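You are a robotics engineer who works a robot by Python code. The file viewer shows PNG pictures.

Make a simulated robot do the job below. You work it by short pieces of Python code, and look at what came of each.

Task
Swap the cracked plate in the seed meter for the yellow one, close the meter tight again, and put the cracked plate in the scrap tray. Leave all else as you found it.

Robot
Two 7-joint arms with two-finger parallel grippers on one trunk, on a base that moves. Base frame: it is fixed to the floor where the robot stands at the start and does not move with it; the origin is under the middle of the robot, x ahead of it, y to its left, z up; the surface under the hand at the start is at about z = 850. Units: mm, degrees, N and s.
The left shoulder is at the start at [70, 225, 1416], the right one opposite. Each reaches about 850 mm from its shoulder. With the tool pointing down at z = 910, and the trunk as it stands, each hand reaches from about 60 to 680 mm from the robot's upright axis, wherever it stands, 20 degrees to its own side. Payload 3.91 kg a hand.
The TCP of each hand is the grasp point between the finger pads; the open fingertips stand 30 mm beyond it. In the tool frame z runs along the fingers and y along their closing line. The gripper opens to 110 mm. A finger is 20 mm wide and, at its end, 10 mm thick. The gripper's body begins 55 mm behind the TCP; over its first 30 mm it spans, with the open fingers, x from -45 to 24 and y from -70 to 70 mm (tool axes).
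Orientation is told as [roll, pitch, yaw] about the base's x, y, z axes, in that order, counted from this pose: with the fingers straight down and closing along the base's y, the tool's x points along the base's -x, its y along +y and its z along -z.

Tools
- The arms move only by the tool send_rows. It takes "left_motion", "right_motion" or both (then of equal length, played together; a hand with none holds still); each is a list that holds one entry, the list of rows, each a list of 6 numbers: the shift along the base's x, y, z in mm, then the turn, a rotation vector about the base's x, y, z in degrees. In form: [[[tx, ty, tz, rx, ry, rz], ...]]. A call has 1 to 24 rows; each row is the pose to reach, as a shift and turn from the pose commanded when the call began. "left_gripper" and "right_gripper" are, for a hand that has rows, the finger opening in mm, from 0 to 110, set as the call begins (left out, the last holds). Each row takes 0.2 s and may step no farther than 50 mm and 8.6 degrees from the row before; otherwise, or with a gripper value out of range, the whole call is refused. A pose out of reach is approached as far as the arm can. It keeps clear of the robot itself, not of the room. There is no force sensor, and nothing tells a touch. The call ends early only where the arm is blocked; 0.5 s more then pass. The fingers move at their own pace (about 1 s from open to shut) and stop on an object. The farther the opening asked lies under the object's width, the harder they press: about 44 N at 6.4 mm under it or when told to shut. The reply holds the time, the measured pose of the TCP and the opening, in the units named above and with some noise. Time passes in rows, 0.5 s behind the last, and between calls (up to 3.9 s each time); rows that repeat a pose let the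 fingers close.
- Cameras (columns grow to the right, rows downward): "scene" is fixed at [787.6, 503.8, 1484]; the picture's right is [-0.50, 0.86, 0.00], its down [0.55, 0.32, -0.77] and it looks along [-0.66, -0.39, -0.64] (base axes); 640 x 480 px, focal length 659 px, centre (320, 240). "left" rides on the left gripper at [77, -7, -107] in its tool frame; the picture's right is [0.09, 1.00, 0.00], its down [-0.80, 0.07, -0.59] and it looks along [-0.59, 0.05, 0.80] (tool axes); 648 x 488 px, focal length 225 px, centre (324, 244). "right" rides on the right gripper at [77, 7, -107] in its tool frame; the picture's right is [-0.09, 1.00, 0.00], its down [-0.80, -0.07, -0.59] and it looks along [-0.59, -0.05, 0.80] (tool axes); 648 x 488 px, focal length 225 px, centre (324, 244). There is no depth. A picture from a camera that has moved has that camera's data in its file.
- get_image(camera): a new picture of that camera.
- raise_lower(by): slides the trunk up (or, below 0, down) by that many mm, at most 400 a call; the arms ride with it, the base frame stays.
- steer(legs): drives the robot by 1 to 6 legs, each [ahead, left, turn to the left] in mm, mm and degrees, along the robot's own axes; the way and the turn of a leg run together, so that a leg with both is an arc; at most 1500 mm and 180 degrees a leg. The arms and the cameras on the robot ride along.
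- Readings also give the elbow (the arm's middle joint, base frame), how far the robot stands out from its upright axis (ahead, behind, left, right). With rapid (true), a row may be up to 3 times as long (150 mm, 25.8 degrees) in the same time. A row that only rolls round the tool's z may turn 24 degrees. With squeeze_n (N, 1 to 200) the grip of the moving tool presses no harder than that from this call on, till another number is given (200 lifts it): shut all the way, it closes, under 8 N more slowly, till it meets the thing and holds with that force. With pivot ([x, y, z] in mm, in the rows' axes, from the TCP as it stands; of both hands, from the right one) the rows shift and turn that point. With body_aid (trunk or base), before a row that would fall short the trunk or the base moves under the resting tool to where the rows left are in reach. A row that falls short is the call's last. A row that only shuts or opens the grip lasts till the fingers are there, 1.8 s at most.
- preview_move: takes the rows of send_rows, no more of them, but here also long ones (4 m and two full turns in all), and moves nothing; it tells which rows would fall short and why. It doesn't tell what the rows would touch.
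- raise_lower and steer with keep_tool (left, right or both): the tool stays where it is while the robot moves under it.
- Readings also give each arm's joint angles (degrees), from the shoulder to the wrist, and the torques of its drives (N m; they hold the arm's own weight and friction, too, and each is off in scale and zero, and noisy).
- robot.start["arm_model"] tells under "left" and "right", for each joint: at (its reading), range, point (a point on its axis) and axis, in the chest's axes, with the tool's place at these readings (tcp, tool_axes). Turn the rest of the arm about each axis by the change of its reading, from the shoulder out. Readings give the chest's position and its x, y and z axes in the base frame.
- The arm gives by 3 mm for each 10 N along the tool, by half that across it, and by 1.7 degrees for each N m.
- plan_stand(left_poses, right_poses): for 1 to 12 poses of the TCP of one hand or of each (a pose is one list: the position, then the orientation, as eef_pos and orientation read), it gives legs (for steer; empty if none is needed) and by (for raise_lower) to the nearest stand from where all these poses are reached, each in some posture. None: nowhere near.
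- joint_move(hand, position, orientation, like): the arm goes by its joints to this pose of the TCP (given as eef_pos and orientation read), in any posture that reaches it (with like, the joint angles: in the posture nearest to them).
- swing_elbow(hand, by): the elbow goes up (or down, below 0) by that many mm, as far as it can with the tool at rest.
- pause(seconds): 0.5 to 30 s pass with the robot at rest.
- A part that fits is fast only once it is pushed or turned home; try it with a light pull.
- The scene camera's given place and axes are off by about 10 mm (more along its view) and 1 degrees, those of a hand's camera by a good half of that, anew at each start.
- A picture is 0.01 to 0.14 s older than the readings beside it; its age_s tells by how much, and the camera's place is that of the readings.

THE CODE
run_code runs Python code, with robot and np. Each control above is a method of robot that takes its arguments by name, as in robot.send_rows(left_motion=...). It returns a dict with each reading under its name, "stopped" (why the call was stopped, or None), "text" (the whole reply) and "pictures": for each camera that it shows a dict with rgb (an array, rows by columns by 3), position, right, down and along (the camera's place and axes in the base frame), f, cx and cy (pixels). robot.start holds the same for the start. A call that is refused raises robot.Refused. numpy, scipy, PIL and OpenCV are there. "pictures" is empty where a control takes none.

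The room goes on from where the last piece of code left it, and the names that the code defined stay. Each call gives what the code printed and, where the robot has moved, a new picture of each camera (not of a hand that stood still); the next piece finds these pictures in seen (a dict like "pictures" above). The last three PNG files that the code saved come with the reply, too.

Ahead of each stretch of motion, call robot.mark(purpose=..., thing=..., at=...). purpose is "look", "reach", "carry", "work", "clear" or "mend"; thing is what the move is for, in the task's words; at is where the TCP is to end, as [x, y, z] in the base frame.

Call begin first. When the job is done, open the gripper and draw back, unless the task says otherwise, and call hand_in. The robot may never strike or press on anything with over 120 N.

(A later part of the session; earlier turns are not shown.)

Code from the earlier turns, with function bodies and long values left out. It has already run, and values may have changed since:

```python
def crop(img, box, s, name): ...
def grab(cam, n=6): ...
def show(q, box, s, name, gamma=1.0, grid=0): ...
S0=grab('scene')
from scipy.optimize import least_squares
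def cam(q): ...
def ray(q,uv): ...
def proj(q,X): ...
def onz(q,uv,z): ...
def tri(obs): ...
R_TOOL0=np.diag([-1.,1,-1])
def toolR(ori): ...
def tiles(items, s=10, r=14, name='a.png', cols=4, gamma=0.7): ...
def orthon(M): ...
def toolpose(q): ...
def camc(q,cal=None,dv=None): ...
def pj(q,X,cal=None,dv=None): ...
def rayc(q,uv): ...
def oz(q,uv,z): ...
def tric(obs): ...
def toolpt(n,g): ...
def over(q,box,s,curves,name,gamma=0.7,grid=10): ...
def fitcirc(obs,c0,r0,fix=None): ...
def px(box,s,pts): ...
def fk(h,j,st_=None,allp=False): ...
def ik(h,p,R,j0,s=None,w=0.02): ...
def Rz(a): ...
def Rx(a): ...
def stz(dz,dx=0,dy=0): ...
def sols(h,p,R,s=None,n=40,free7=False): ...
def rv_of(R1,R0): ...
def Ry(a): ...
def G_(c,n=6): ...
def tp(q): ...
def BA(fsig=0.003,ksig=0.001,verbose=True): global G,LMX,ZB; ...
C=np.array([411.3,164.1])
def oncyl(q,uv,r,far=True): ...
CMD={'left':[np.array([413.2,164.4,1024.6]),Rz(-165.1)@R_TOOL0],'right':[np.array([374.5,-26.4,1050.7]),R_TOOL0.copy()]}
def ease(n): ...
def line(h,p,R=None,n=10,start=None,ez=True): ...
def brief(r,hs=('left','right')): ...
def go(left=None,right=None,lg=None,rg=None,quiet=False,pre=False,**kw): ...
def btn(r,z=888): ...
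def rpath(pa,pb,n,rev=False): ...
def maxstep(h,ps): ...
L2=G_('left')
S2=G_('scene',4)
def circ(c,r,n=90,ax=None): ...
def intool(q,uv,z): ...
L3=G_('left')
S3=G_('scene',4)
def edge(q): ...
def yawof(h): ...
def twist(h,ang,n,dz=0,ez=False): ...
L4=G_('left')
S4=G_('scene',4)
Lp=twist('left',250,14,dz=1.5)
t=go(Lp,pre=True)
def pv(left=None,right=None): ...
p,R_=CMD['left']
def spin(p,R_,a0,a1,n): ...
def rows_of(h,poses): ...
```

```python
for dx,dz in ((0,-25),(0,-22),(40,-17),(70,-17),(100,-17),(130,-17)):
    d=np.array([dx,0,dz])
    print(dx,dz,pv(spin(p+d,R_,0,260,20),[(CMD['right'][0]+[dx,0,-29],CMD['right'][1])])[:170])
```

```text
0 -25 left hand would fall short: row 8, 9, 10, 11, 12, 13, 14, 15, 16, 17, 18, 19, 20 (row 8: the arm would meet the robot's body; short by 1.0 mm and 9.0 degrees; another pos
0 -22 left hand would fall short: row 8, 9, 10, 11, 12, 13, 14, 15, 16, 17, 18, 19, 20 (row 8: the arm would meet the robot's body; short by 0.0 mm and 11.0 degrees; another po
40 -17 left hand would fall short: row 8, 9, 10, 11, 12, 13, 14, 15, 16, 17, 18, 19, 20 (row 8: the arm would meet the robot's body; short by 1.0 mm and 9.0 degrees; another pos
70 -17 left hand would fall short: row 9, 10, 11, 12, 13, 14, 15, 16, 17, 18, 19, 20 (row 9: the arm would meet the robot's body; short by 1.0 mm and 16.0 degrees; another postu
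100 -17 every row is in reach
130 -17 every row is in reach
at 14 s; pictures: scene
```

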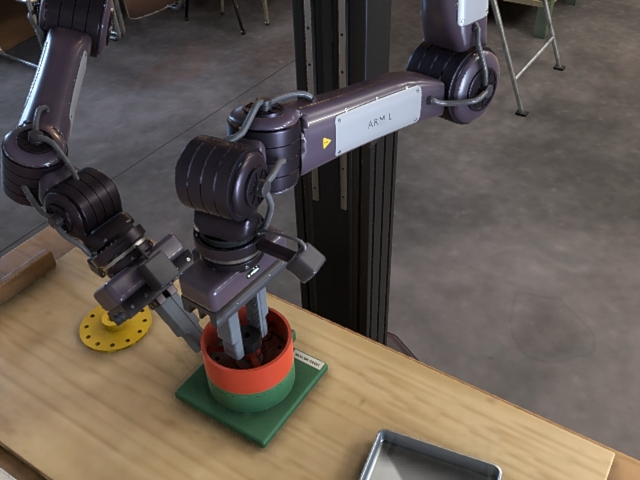

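```python
Lp=twist('left',65,5,dz=0.5)
t=go(Lp,pre=True)
if 'every row is in reach' in t:
    try:
        r=go(Lp)
    except robot.Refused as e:
        print('refused',e); r=go(twist('left',65,5))
    brief(r,['right'])
    L5=G_('left'); S5=G_('scene',4); R5=G_('right',2)
    print(tp(L5),edge(R5))
    over(S5,(160,290,310,420),7,[],'b.png',0.6)
    over(L5,(240,140,440,290),6,[],'a.png',0.5)
    for a in (-170,-180): print(a,pv(twist('left',a,9)))
```

```text
every row is in reach
t 15.4 stopped None {}
left [411.7, 165.0, 961.6] [0.1, -0.1, -30.1] gap 28.4 | cmd [411.3 164.1 960. ] [  0.    0.  -30.1]
   j [0.1, 10.4, -27.1, 102.3, 51.1, -101.8, -53.1] tq [3.72, -2.12, -1.43, 9.2, 0.08, -1.63, -0.01]
t 15.4 stopped None {}
right [407.1, 72.1, 902.6] [0.4, -44.6, 87.1] gap 0.2 | cmd [407.51  77.4  901.64] [  0.  -45.   87.5]
   j [15.7, 13.1, -40.6, 75.6, -54.1, -23.3, 5.0] tq [11.82, -7.62, 0.93, 8.61, 0.49, 1.46, -0.04]
(array([413.  , 164.05, 959.55]), array([  0.12,  -0.03, -30.07])) (np.float64(63.04691666836415), np.float64(887.3043987765241))
-170 every row is in reach
-180 every row is in reach
at 15 s; pictures: scene, left, b.png, a.png
```

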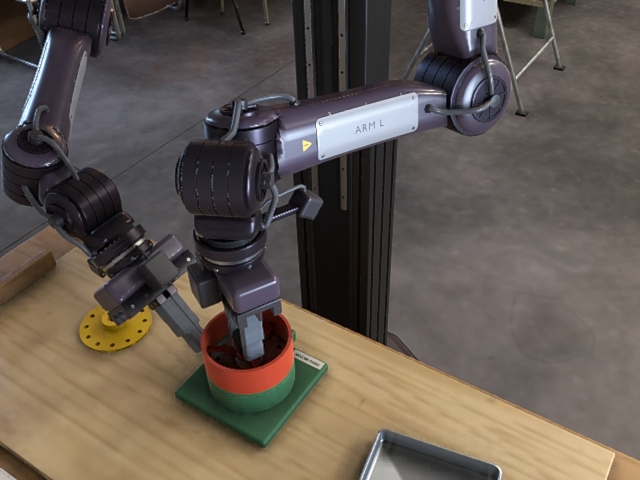

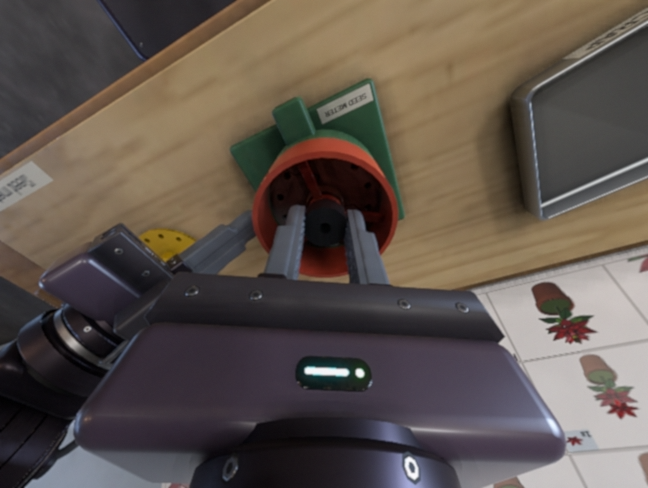

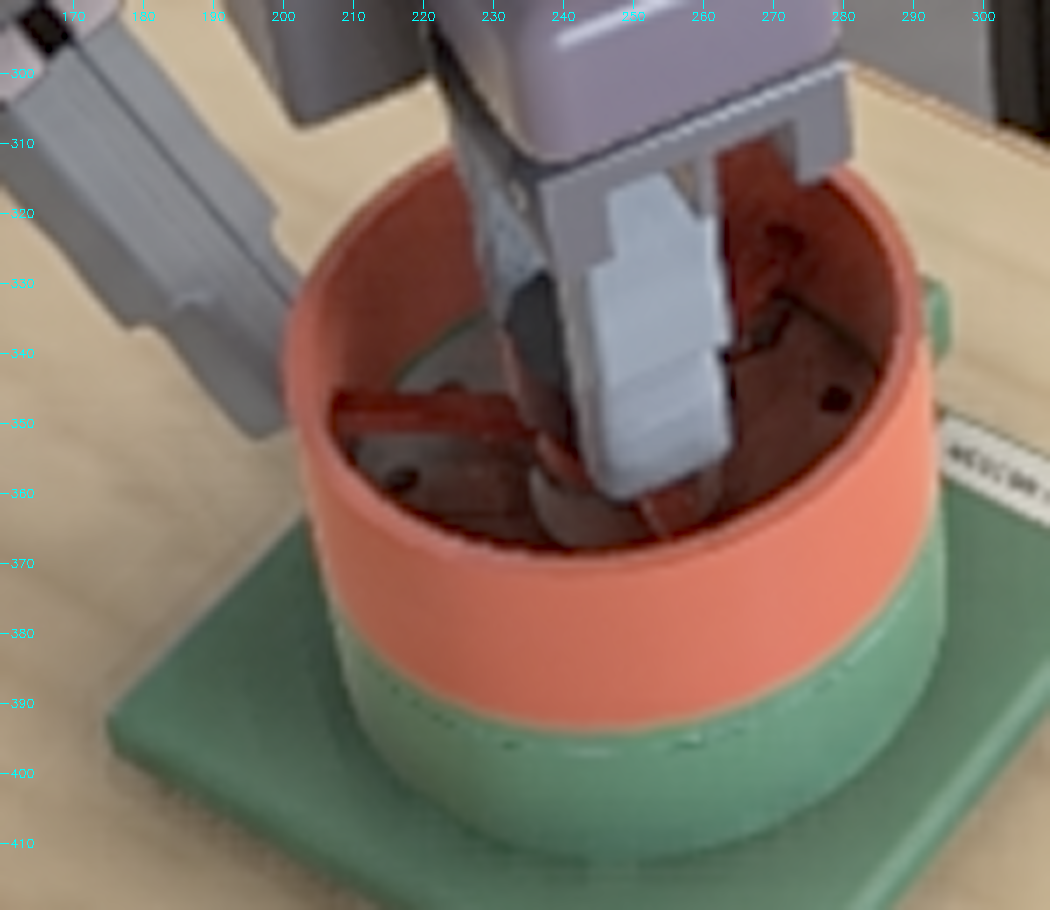

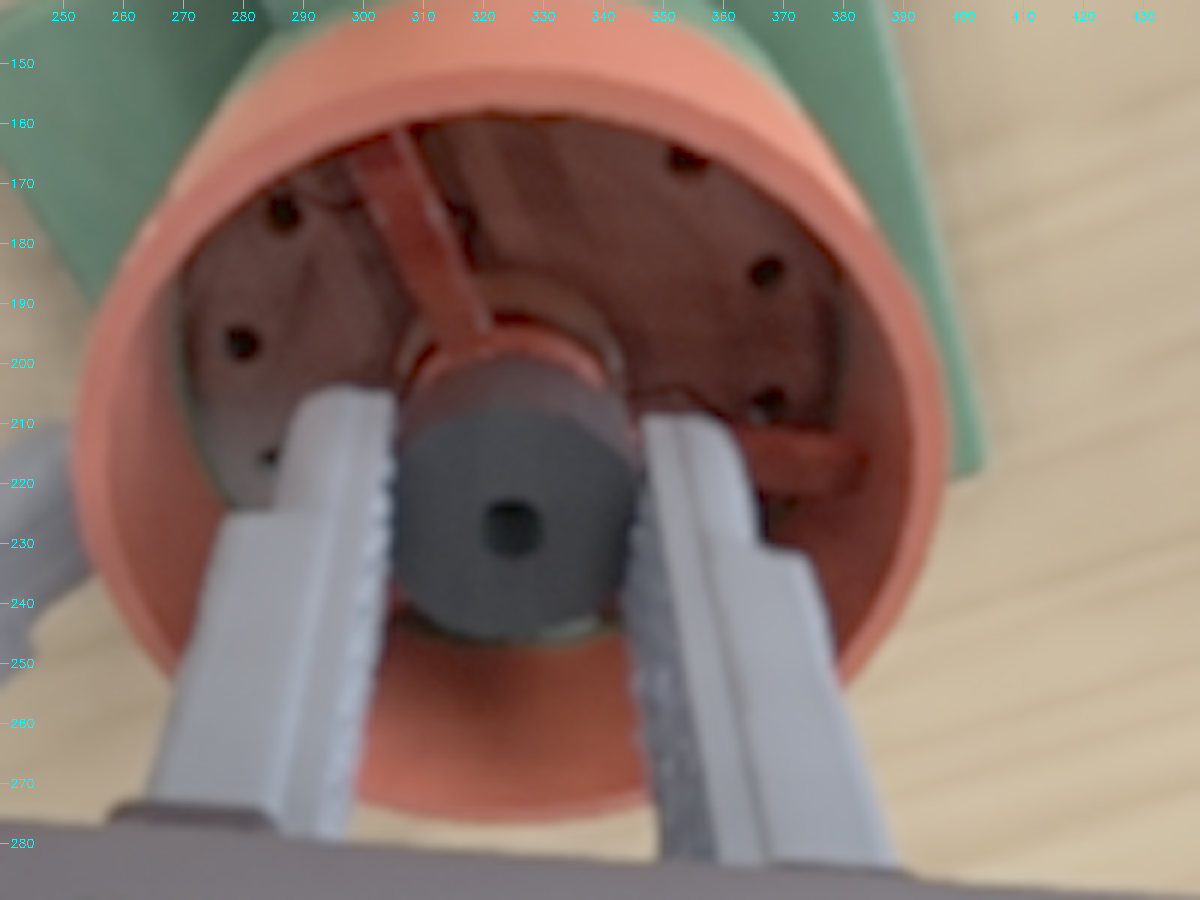

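```python
TOT=135
def back(ang=-180,dz=0,g=42):
    return go([tuple(CMD['left'])]+twist('left',ang,9,dz=dz),lg=g)
robot.mark(purpose="work",thing="knob of the seed meter",at=CMD['left'][0].tolist())
r=back(dz=0.5)
L6=G_('left'); S6=G_('scene',4)
print(tp(L6))
def blob(q,uv,r=6,dark=True):
    g=q['rgb'].mean(2); u,v=int(round(uv[0])),int(round(uv[1]))
    for it in range(3):
        w=g[v-r:v+r+1,u-r:u+r+1]; yy,xx=np.mgrid[v-r:v+r+1,u-r:u+r+1]
        m=(xx-u)**2+(yy-v)**2<=r*r
        ringm=m&((xx-u)**2+(yy-v)**2>(r-1.5)**2); bg=np.median(w[ringm])
        a=np.clip((bg-w if dark else w-bg),0,None)*m; a=np.clip(a-0.25*a.max(),0,None); a=np.minimum(a,0.6*a.max())
        c=np.array([(a*xx).sum(),(a*yy).sum()])/a.sum(); u,v=int(round(c[0])),int(round(c[1]))
    return c
for q in (S0,S2,S6): print(blob(q,(245.5,334.5),6))
print(pj(S0,[*C,941.5]),pj(S0,[*C,942.5]))
for q in (L2,L3,L4,L5,L6): print(blob(q,(325,228),9))
over(S6,(160,290,310,420),7,[],'b.png',0.6)
over(L6,(240,140,440,290),6,[],'a.png',0.5)
```

```text
t 18.9 stopped None {}
left [408.7, 163.4, 960.3] [-0.3, 0.0, 150.1] gap 42.7 | cmd [411.3 164.1 960.5] [  0.    0.  149.9]
   j [-5.1, -7.3, 3.0, 103.8, -42.2, -100.7, -171.9] tq [5.2, -1.77, -1.13, 9.99, -0.01, 0.2, -0.08]
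(array([410.45, 162.92, 961.76]), array([ -0.3 ,  -0.07, 150.05]))
[245.86 334.83]
[245.65 334.9 ]
[241.74 336.66]
[245.68 334.74] [245.59 334.13]
[324.56 228.09]
[324.39 227.3 ]
[324.46 226.52]
[325.12 227.56]
[320.13 227.44]
at 19 s; pictures: scene, left, b.png, a.png
```

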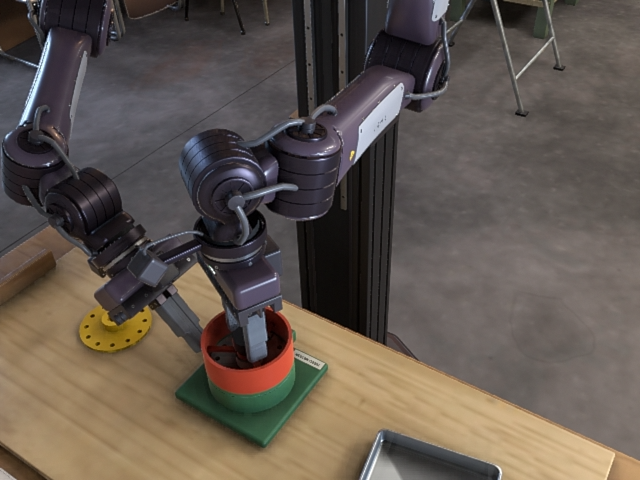

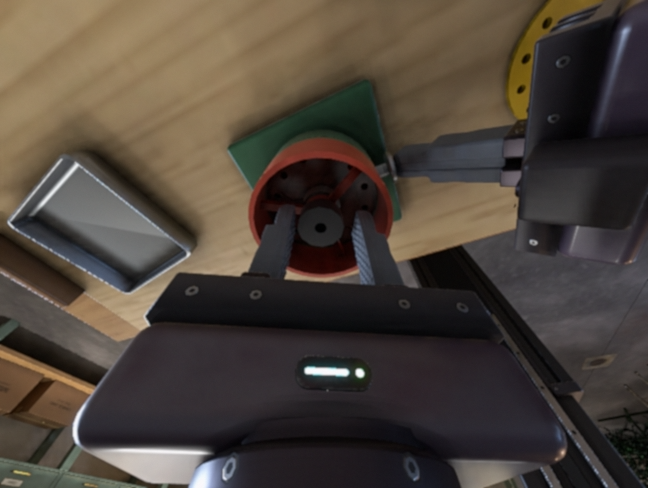

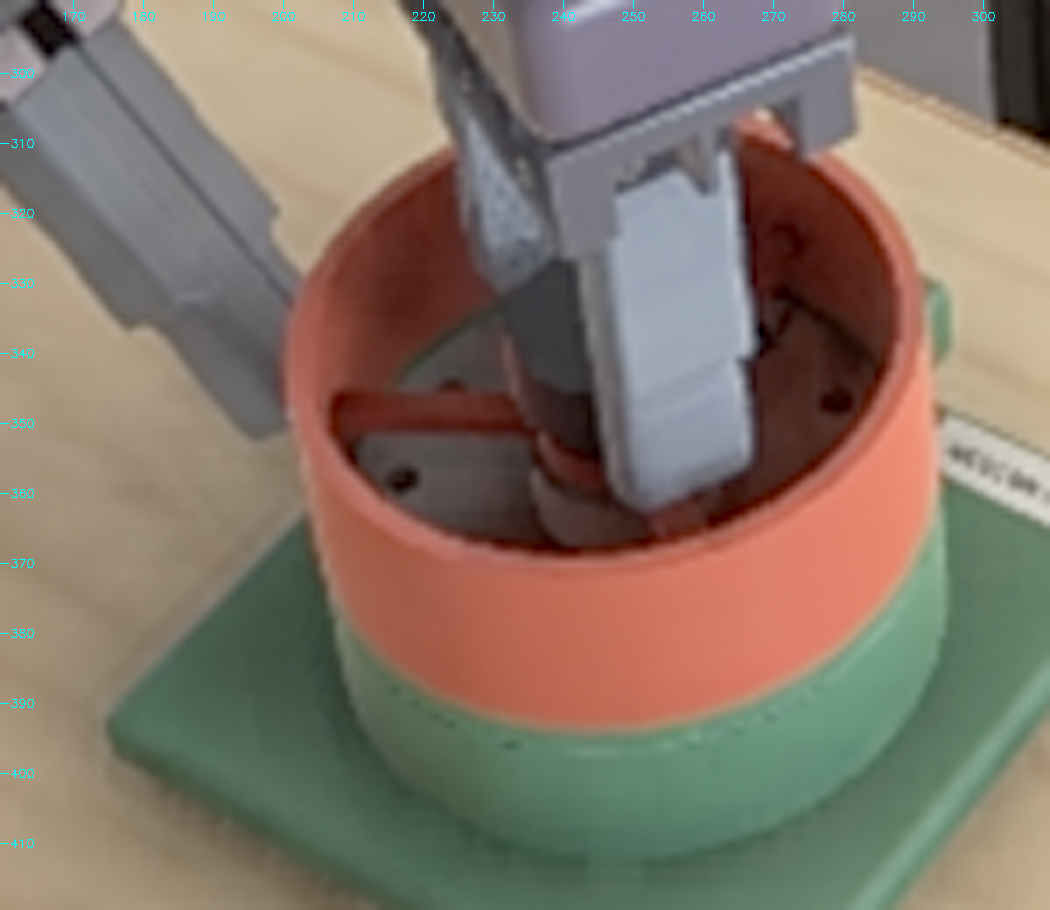

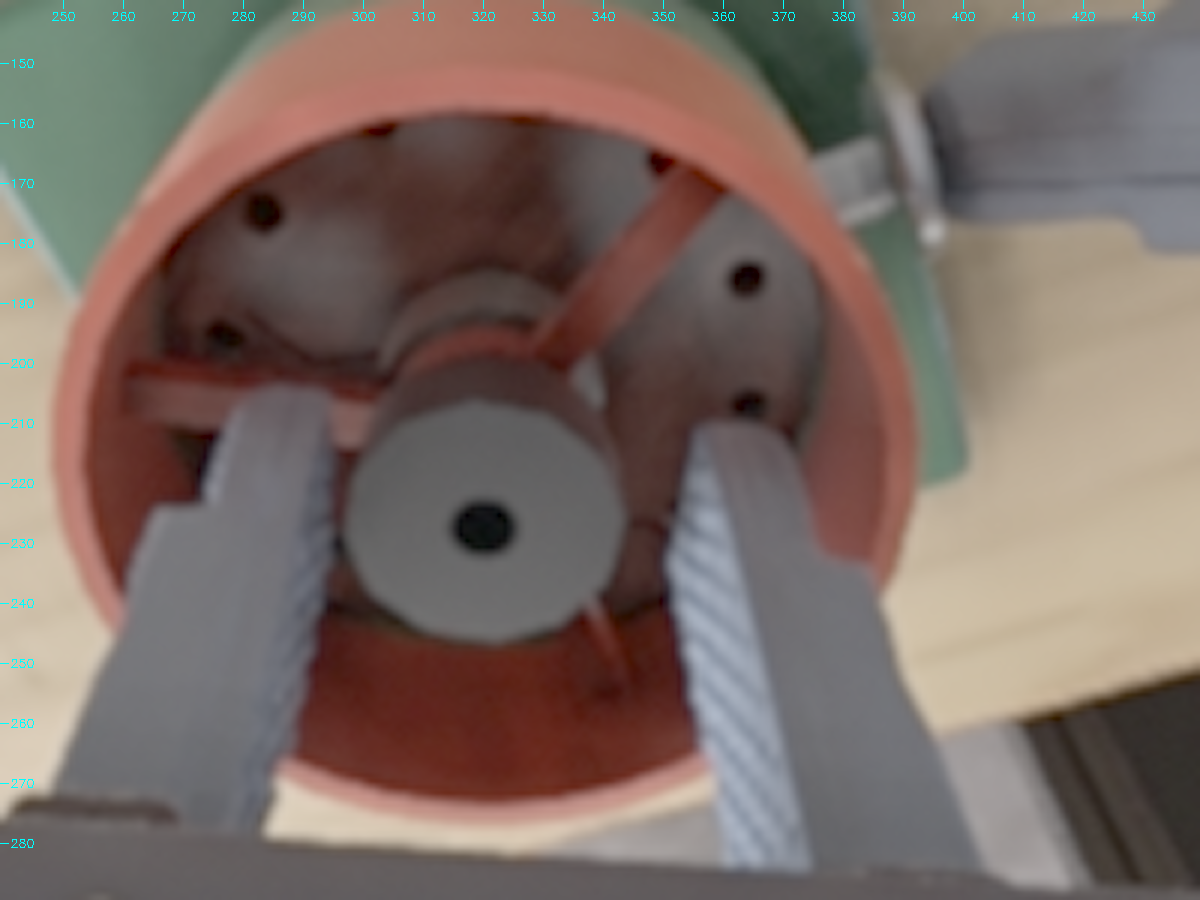

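```python
from scipy.ndimage import map_coordinates, gaussian_filter1d
def edgepts(q,c,r,angs,feat,sign=0,w=2.0,n=41):
    out=[]
    img=feat(q['rgb'])
    for a in np.radians(angs):
        rr=np.linspace(r-w,r+w,n); X=np.asarray(c,float)+rr[:,None]*[np.cos(a),np.sin(a),0]
        uv=pj(q,X); v=map_coordinates(img,[uv[:,1],uv[:,0]],order=3,mode='nearest'); d=gaussian_filter1d(v,1.5,order=1)
        d=np.abs(d) if sign==0 else d*sign; i=np.argmax(d[2:-2])+2
        if 2<i<n-3: out.append((uv[i],d[i]))
    if not out: return np.zeros((0,2))
    m=np.median([o[1] for o in out]); return np.array([o[0] for o in out if o[1]>0.4*m])
def fit2d(q,pts,z):
    X=np.array([oz(q,u,z)[:2] for u in pts]); c=X.mean(0)
    s=least_squares(lambda x:np.linalg.norm(X-x[:2],axis=1)-x[2],[*c,20],loss='soft_l1',f_scale=0.2)
    return s.x,np.median(np.abs(s.fun)),len(X)
red=lambda im:im[...,0]
def ringfit(q,z=939.0,c0=None):
    yaw=tp(q)[1][2]; c=C if c0 is None else c0
    angs=yaw+180+np.r_[np.arange(-95,96,5),np.arange(165,196,4)]
    for it in range(2):
        pts=edgepts(q,[*c,z],45.6,angs,red,sign=1,w=3 if it==0 else 1.5); x,e,n=fit2d(q,pts,z); c=x[:2]
    return x,e,n
def knobh(q,uv=(324,227.5)):
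    x,e,n=ringfit(q); b=blob(q,uv,9); p,d=rayc(q,b)
    t=((x[:2]-p[:2])@d[:2])/(d[:2]@d[:2]); X=p+t*d
    return np.round(X[2],2),np.round(np.linalg.norm(X[:2]-x[:2]),2),x,round(e,2),n
for q in (L2,L3,L4,L5,L6): print(knobh(q))
tiles([(S2,(238,343)),(S3,(238,343)),(S4,(238,343)),(S6,(238,343)),(S2,(201,354)),(S3,(201,354)),(S4,(201,354)),(S6,(201,354))],name='a.png',gamma=0.5)
show(L6,(360,135,430,200),14,'b.png',0.7,10)
```

```text
(np.float64(940.82), np.float64(0.05), array([410.94, 163.68,  46.3 ]), np.float64(0.05), 37)
(np.float64(940.73), np.float64(0.09), array([411.35, 163.74,  46.24]), np.float64(0.06), 36)
(np.float64(939.24), np.float64(0.17), array([412.3 , 162.42,  46.66]), np.float64(0.04), 39)
(np.float64(940.92), np.float64(0.38), array([412.89, 164.37,  46.02]), np.float64(0.04), 35)
(np.float64(941.39), np.float64(0.06), array([410.99, 165.92,  46.36]), np.float64(0.08), 44)
at 19 s; pictures: a.png, b.png
```

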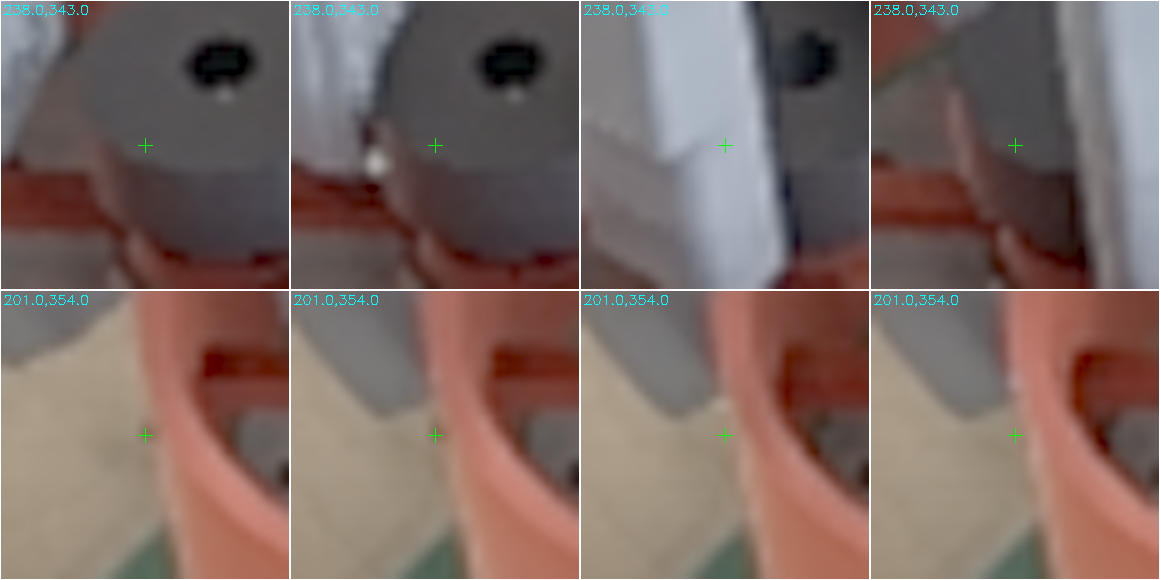

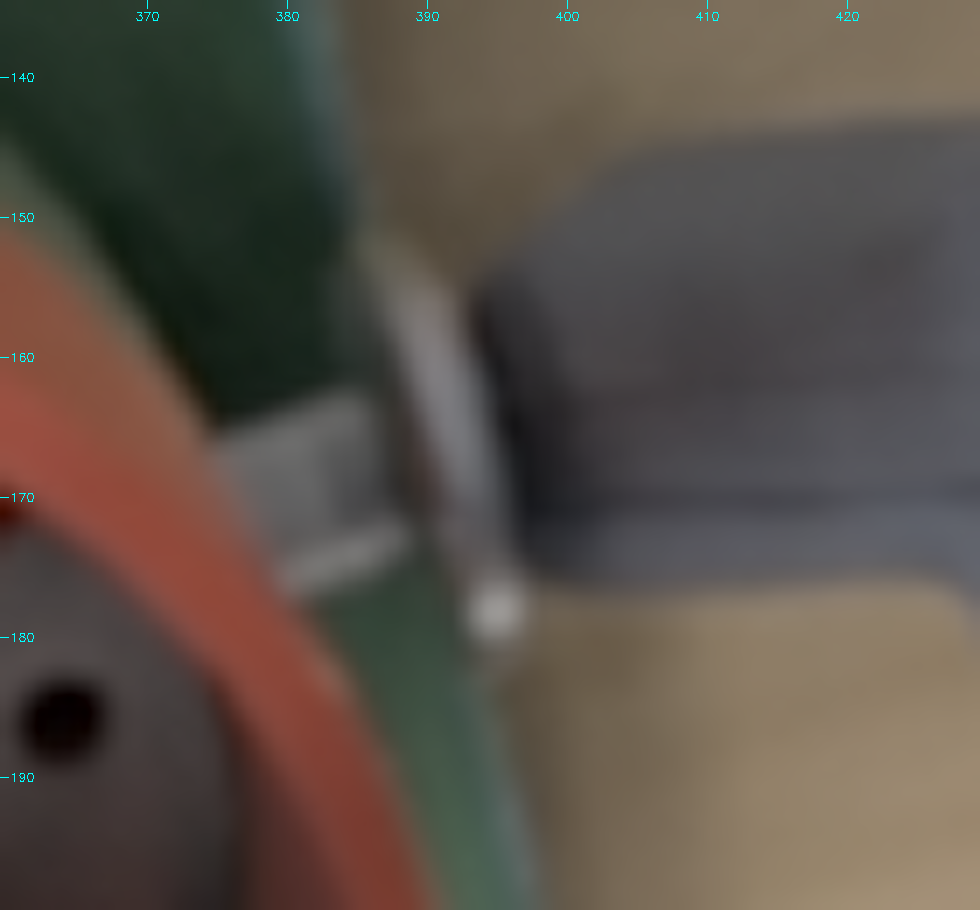

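```python
def stroke(ang=180,dz=3.0,n=9,fix=(0,0)):
    p0,R0_=CMD['left']; f0=np.array([*fix,0.])
    ps=[(p0+f0,R0_)]*1
    for i in range(1,n+1):
        f=i/n; ps.append((p0+f0*max(0,1-f*3)+[0,0,dz*min(1,f*1.0)],Rz(ang*f)@R0_))
    return ps
pr=CMD['right'][0]; PARK=np.array([385,-250,1020.])
Rp=[]
for f in ease(14):
    g=1-f; pos=pr+(PARK-pr)*f+np.array([0,0,50*np.sin(np.pi*f)*(1-f)])
    Rp.append((pos,Rz(87.5*g)@Ry(-45*(1-f**2))@R_TOOL0))
Lp=stroke(fix=(1.3,2.2))
Lp=[Lp[0]]*4+Lp[1:]
print(maxstep('right',Rp),maxstep('left',Lp))
t=pv(Lp,Rp); print(t)
if 'every row' in t:
    robot.mark(purpose="work",thing="knob of the seed meter",at=Lp[-1][0].tolist())
    r=go(Lp,Rp,lg=0); TOT+=180
    L7=G_('left'); S7=G_('scene',4)
    print(tp(L7),knobh(L7))
    over(S7,(160,290,310,420),7,[],'b.png',0.6)
    over(L7,(240,140,440,290),6,[],'a.png',0.5)
```

```text
(np.float64(30.104374591447453), np.float64(9.051131449018454)) (np.float64(2.5553864678361236), np.float64(20.000000000000014))
every row is in reach
Traceback (most recent call last):
  File "code33", line 19, in <module>
    r=go(Lp,Rp,lg=0); TOT+=180
  File "code20", line 31, in go
    r=robot.send_rows(**a,**kw)
Refused: row 8 steps farther than a row can; nothing moved
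at 19 s; pictures: scene
```

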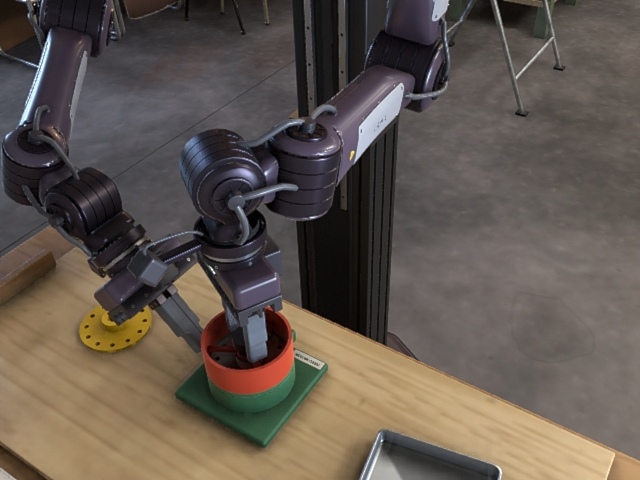

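```python
Rp=[]
for f in ease(16):
    g=1-f; pos=pr+(PARK-pr)*f+np.array([0,0,50*np.sin(np.pi*f)*(1-f)])
    Rp.append((pos,Rz(87.5*g)@Ry(-45*(1-f**2))@R_TOOL0))
Lp=stroke(fix=(1.3,2.2),n=11)
Lp=[Lp[0]]*5+Lp[1:]
print(maxstep('right',Rp),maxstep('left',Lp))
t=pv(Lp,Rp); print(t)
if 'every row' in t:
    robot.mark(purpose="work",thing="knob of the seed meter",at=Lp[-1][0].tolist())
    r=go(Lp,Rp,lg=0); TOT+=180
    L7=G_('left'); S7=G_('scene',4)
    print(tp(L7),knobh(L7))
    over(S7,(160,290,310,420),7,[],'b.png',0.6)
    over(L7,(240,140,440,290),6,[],'a.png',0.5)
```

```text
(np.float64(26.36309117549669), np.float64(7.914589436312777)) (np.float64(2.5553864678361236), np.float64(16.363636363636378))
every row is in reach
t 23.2 stopped None {}
left [409.7, 166.1, 962.2] [-0.1, 0.1, -29.7] gap 28.3 | cmd [411.3 164.1 963.5] [  0.    0.  -30.1]
   j [-5.2, 5.8, -17.8, 105.3, 24.9, -99.3, -36.0] tq [6.16, -3.46, -1.47, 12.91, -0.14, -0.59, 0.05]
right [384.8, -251.0, 1020.2] [0.2, 0.1, 0.0] gap 0.2 | cmd [ 385. -250. 1020.] [0. 0. 0.]
   j [51.5, 59.8, -69.9, 111.9, -83.4, -22.3, 137.3] tq [12.34, 4.11, 6.79, 3.02, -0.18, -0.12, 0.0]
(array([410.09, 166.11, 960.86]), array([ -0.09,  -0.05, -29.63])) (np.float64(937.5), np.float64(0.94), array([411.55, 165.05,  46.75]), np.float64(0.1), 29)
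at 23 s; pictures: scene, right, left, b.png, a.png
```

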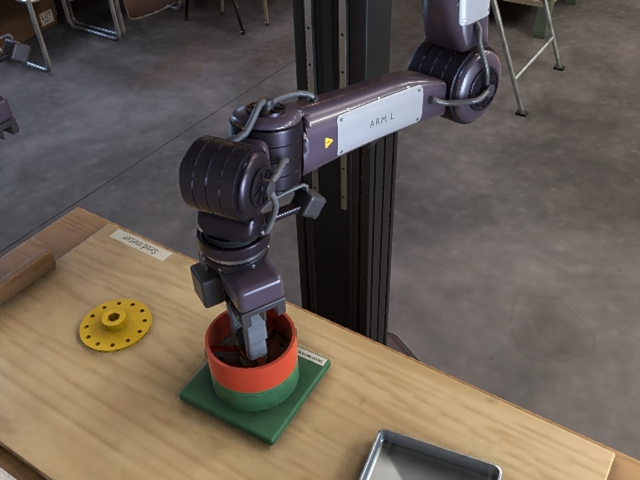

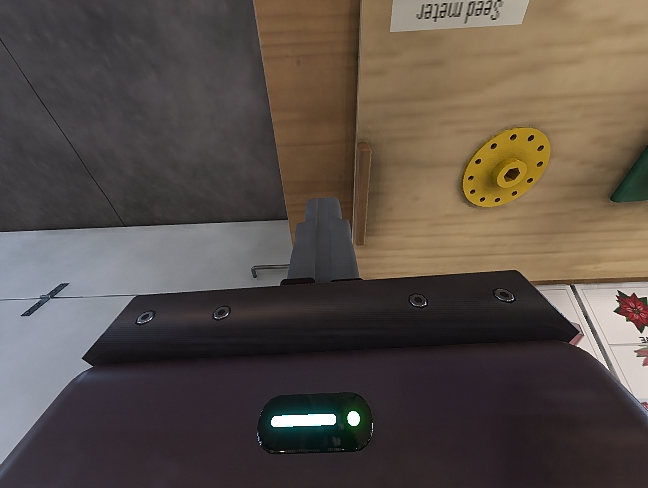

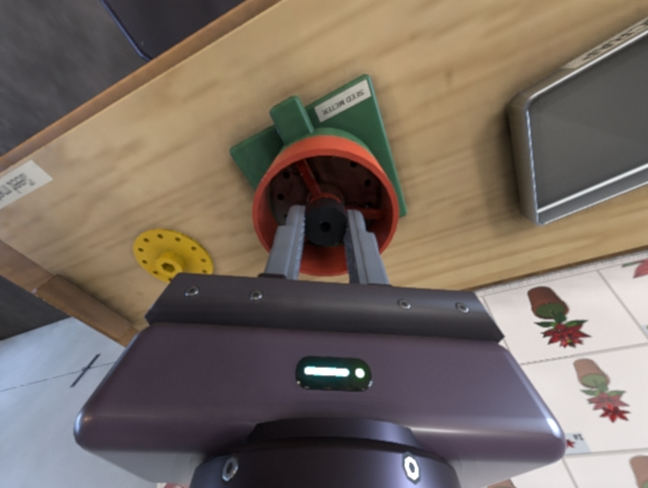

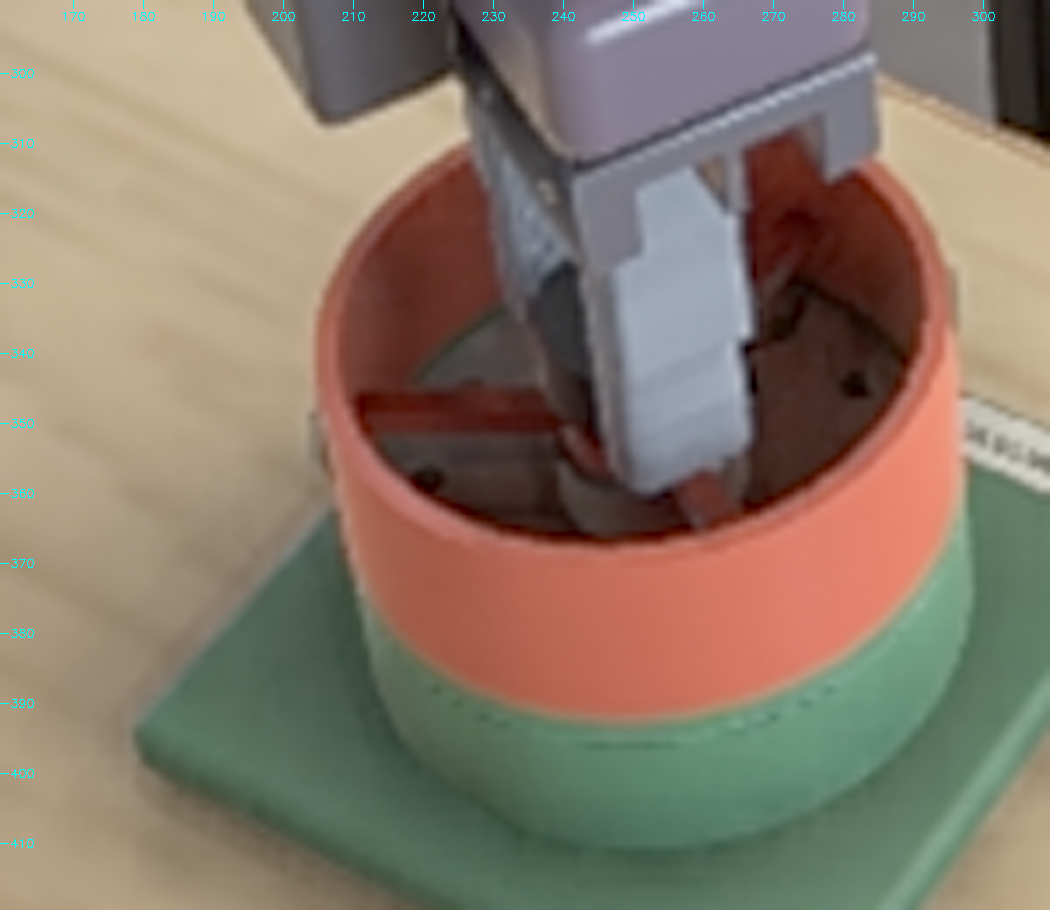

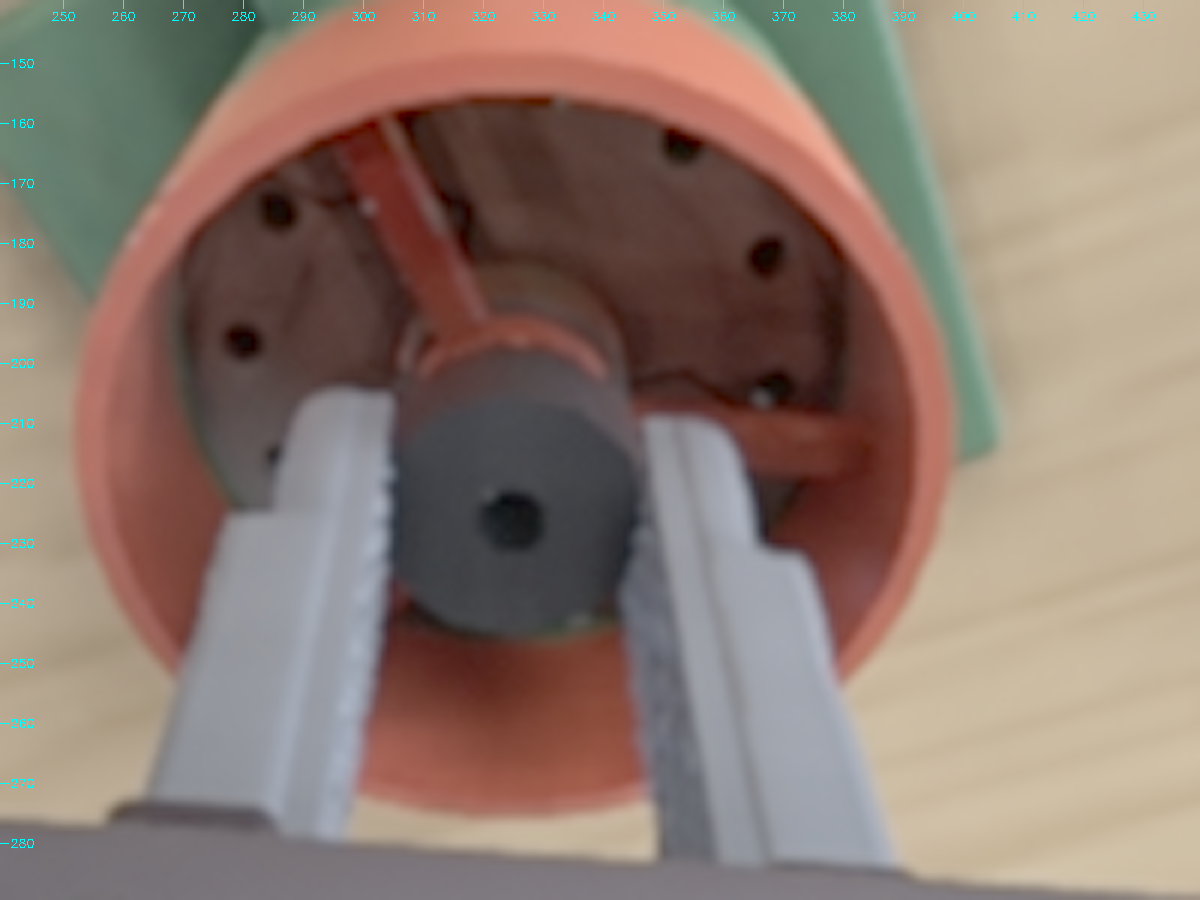

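```python
def basepose(S,guess=(411.3,164.1,-2.5),z=868.0,verbose=False):
    # fits the outer outline (bottom edges towards the camera) by template: returns corner pixels
    pass
A=np.concatenate([S6['rgb'][330:460,160:345],S7['rgb'][330:460,160:345]],0)
show(A,(0,0,185,260),5,'a.png',0.7)
d=np.abs(S6['rgb']-S7['rgb']).mean(2)
ov=np.stack([S6['rgb'][...,0],S7['rgb'][...,0],S7['rgb'][...,0]],-1)
show(ov,(160,290,345,460),6,'b.png',0.8,10)
```

```text
at 23 s; pictures: a.png, b.png
```

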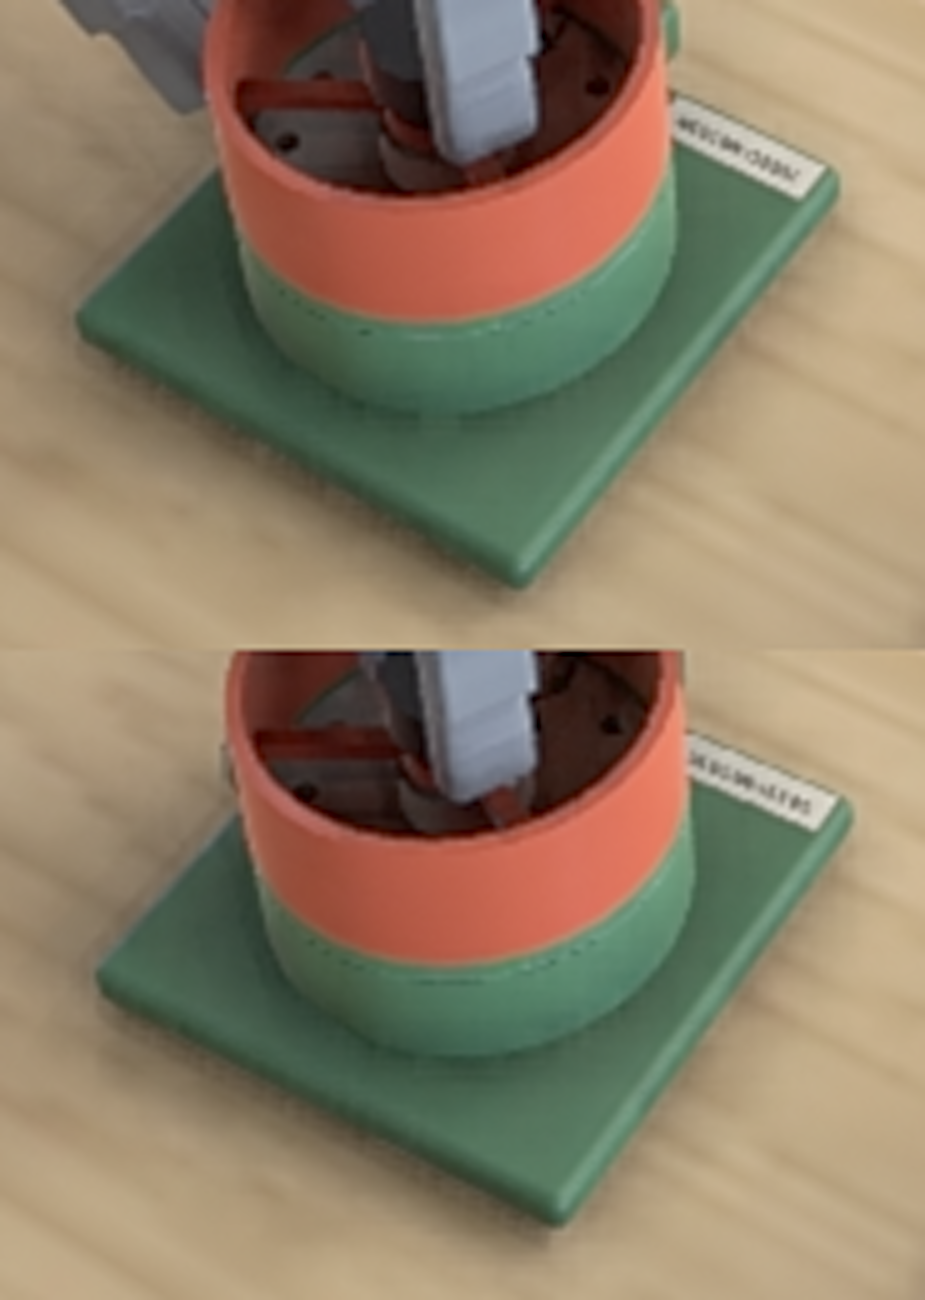

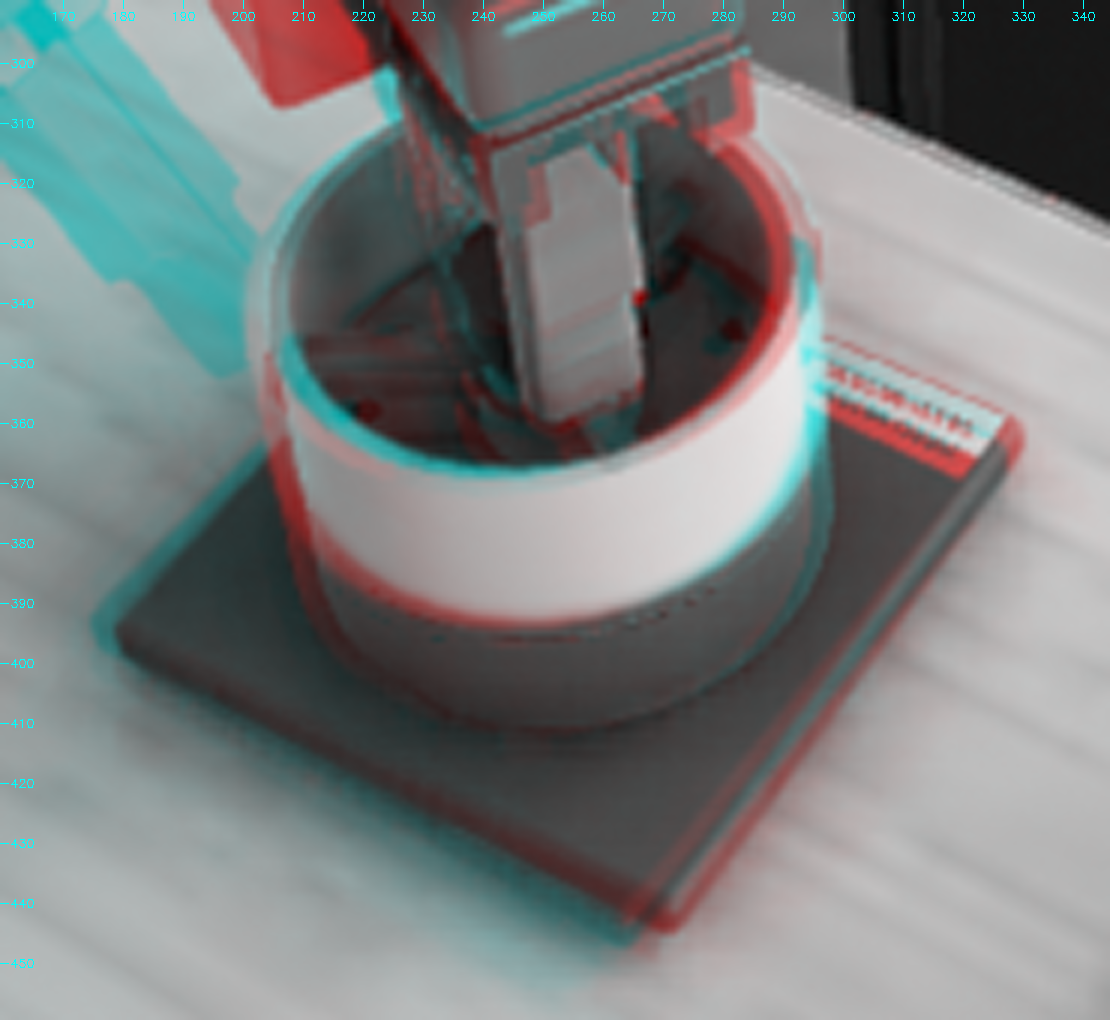

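```python
def scenering(S,c0,z=939.0):
    c=np.array(c0,float)
    for it in range(3):
        pts=edgepts(S,[*c,z],45.9,np.arange(-50,130,4),red,sign=1,w=3.5 if it==0 else 1.5)
        X=np.array([oz(S,u,z)[:2] for u in pts])
        s=least_squares(lambda x:np.linalg.norm(X-x,axis=1)-46.0,c,loss='soft_l1',f_scale=0.2); c=s.x
    return c,np.median(np.abs(s.fun)),len(X)
for S in (S0,S2,S6): print(scenering(S,C))
c7=scenering(S7,(409,167))[0]; print(c7, c7-scenering(S6,C)[0])
C0=C.copy()
dC=c7-scenering(S6,C)[0]
C=C0+dC+[0.6,0.6]
p0,R0_=CMD['left']; tgt=np.array([*C,961.0])
Lp=[(p0+[0,0,-2.5],R0_)]+[(p0+[0,0,-2.5]+(tgt+[1.3,2.0,0]-p0-[0,0,-2.5])*f,Rz(-180*f)@R0_) for f in np.arange(1,10)/9]
print(C,pv(Lp))
r=go(Lp,lg=44)
L8=G_('left'); S8=G_('scene',4)
print(scenering(S8,C),tp(L8),knobh(L8),intool(L8,blob(L8,(324,227),9),18))
over(L8,(240,140,440,290),6,[],'a.png',0.5)
```

```text
(array([411.15, 163.85]), np.float64(0.10354915283820176), 42)
(array([411.12, 163.84]), np.float64(0.13435591070893338), 42)
(array([410.96, 164.12]), np.float64(0.11982618986103688), 43)
[407.32 166.72] [-3.64  2.6 ]
[408.26 167.3 ] every row is in reach
t 25.8 stopped None {}
left [407.7, 170.4, 963.4] [-0.3, 0.0, 149.7] gap 43.6 | cmd [409.56 169.3  961.  ] [  0.    0.  149.9]
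   j [-4.4, -9.5, 6.9, 103.5, -50.1, -101.7, -168.6] tq [5.81, -2.54, -1.33, 10.2, 0.03, 0.01, -0.09]
(array([407.34, 166.69]), np.float64(0.1186024179698606), 45) (array([407.87, 168.54, 960.95]), array([ -0.19,  -0.05, 149.72])) (np.float64(941.8), np.float64(0.06), array([406.87, 167.26,  46.1 ]), np.float64(0.09), 41) [ 0.5   1.55 18.  ]
at 26 s; pictures: scene, left, a.png
```

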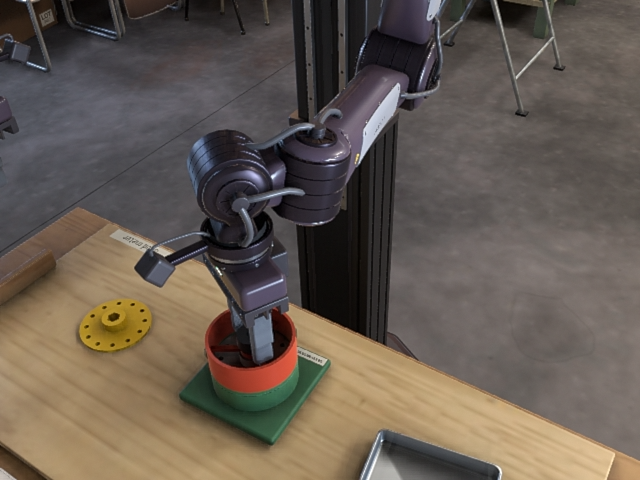

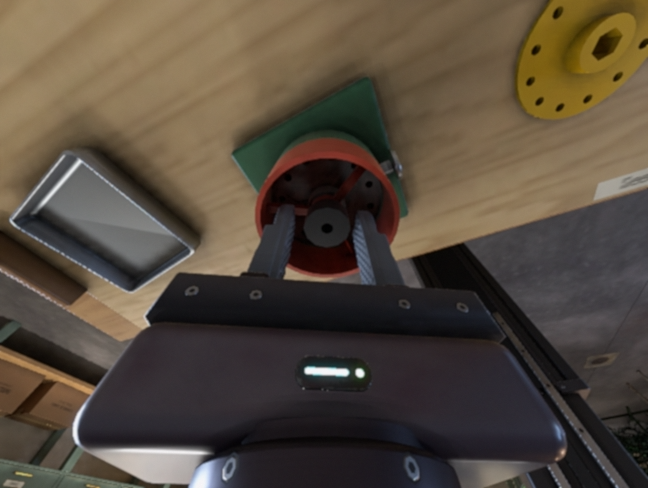

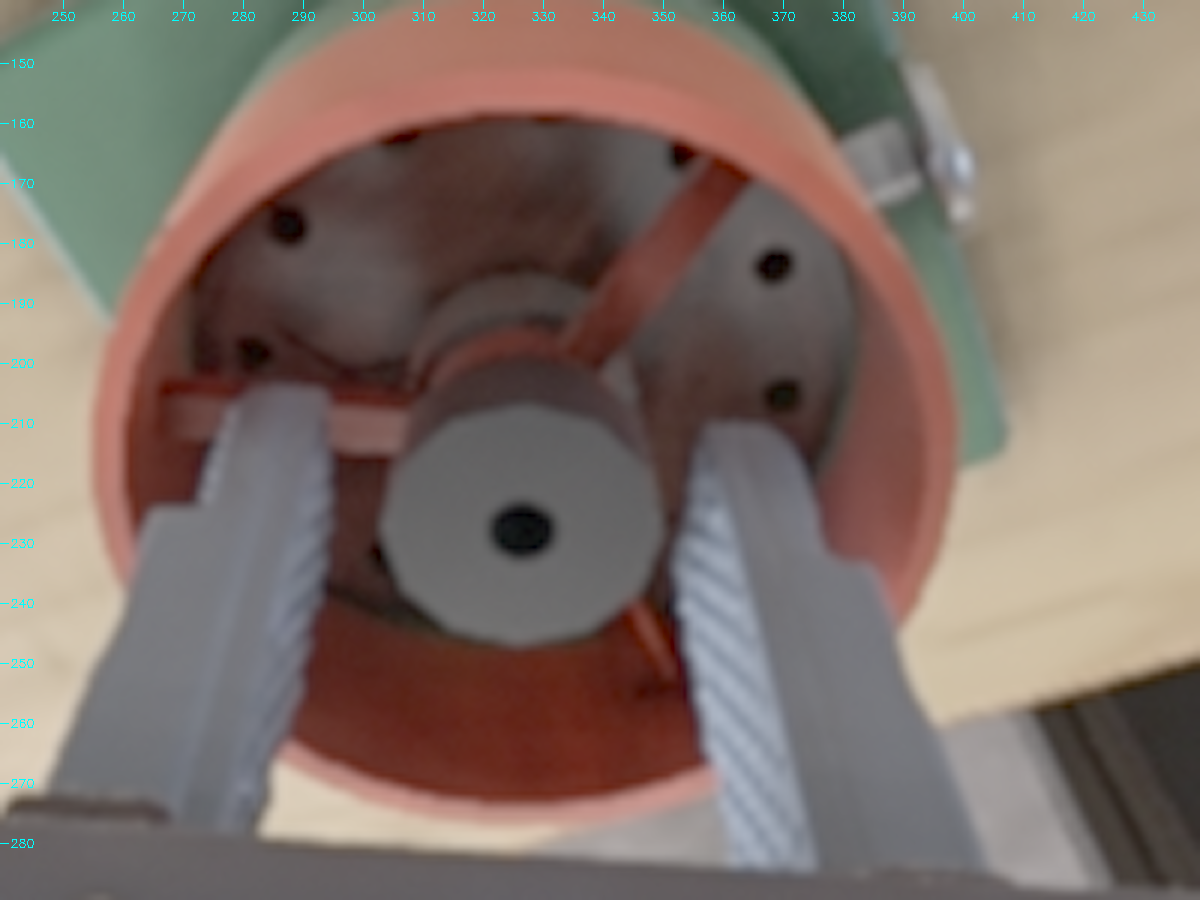

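```python
C=np.array([407.5,166.9])
gfrac=lambda im:im[...,1]/(im[...,0]+10)
def ringfit(q,z=939.0,c0=None):
    yaw=tp(q)[1][2]; c=C if c0 is None else c0; sc=1.0
    for it in range(3):
        w=3 if it==0 else 1.3
        pi=edgepts(q,[*c,z],46.1*sc,yaw+180+np.arange(-95,96,5),red,sign=1,w=w)
        po=edgepts(q,[*c,z],49.7*sc,yaw+180+np.r_[np.arange(166,195,2),np.arange(85,112,3),np.arange(-111,-84,3)],lambda im:im[...,1],sign=1,w=w)
        Xi=np.array([oz(q,u,z)[:2] for u in pi]);Xo=np.array([oz(q,u,z)[:2] for u in po])
        s=least_squares(lambda x:np.r_[np.linalg.norm(Xi-x[:2],axis=1)-46.1*x[2],np.linalg.norm(Xo-x[:2],axis=1)-49.7*x[2]],[*c,sc],loss='soft_l1',f_scale=0.2)
        c=s.x[:2]; sc=s.x[2]
    return np.r_[c,sc*46.1],np.median(np.abs(s.fun)),len(s.fun)
def knobh(q,c0=None,uv=(324,227.5)):
    x,e,n=ringfit(q,c0=c0); b=blob(q,uv,9); p,d=rayc(q,b)
    t=((x[:2]-p[:2])@d[:2])/(d[:2]@d[:2]); X=p+t*d
    return f"knob z {X[2]:.2f} side {np.linalg.norm(X[:2]-x[:2]):.2f} ring {x} e {e:.2f} n {n} uv {b}"
for q in (L2,L3,L4,L5,L6): print(knobh(q,C0))
for q in (L7,L8): print(knobh(q,C+[1.5,0]))
def stroke(z1,pull=1.5,ang=180,n=9,c0=(1.6,0.8),c1=(1.2,0.2)):
    p0,R0_=CMD['left']; a=np.array([*(C+c0),p0[2]]); b=np.array([*(C+c1),z1])
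    ps=[(a,R0_)]*2+[(a+(b-a)*f,Rz(ang*f)@R0_) for f in np.arange(1,n+1)/n]
    if pull: ps.append((b+[0,0,pull],ps[-1][1]))
    return ps
Lp=[tuple(CMD['left'])]+stroke(961.6)[1:]
Lp=stroke(961.6); Lp=[Lp[0]]*2+Lp
print(pv(Lp))
r=go(Lp,lg=0); TOT+=180
L9=G_('left'); S9=G_('scene',4)
print(TOT,scenering(S9,C),tp(L9),knobh(L9))
over(L9,(240,140,440,290),6,[],'a.png',0.5)
```

```text
knob z 940.80 side 0.05 ring [410.92 163.68  46.31] e 0.06 n 60 uv [324.56 228.09]
knob z 940.76 side 0.08 ring [411.36 163.76  46.23] e 0.07 n 61 uv [324.39 227.3 ]
knob z 939.66 side 0.14 ring [412.27 162.68  46.47] e 0.07 n 61 uv [324.46 226.52]
knob z 941.19 side 0.34 ring [412.75 164.47  45.88] e 0.06 n 59 uv [325.12 227.56]
knob z 941.11 side 0.02 ring [410.85 166.03  46.48] e 0.07 n 62 uv [320.13 227.44]
knob z 942.00 side 0.30 ring [409.29 166.78  46.37] e 0.07 n 66 uv [325.17 226.43]
knob z 944.76 side 1.14 ring [409.05 167.58  44.46] e 0.35 n 57 uv [326.59 227.91]
every row is in reach
t 28.7 stopped None {}
left [408.2, 167.7, 962.5] [-0.1, -0.2, -29.7] gap 29.9 | cmd [408.7 167.1 963.1] [  0.    0.  -30.1]
   j [-5.6, 5.9, -17.4, 106.2, 25.2, -99.7, -36.7] tq [3.93, -1.49, -0.99, 9.19, 0.01, -0.72, -0.01]
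495 (array([407.32, 166.66]), np.float64(0.12073959989569971), 45) (array([408.53, 169.19, 960.72]), array([ -0.18,  -0.18, -29.76])) knob z 942.40 side 0.20 ring [408.61 169.2   45.67] e 0.07 n 66 uv [324.72 228.13]
at 29 s; pictures: scene, left, a.png
```

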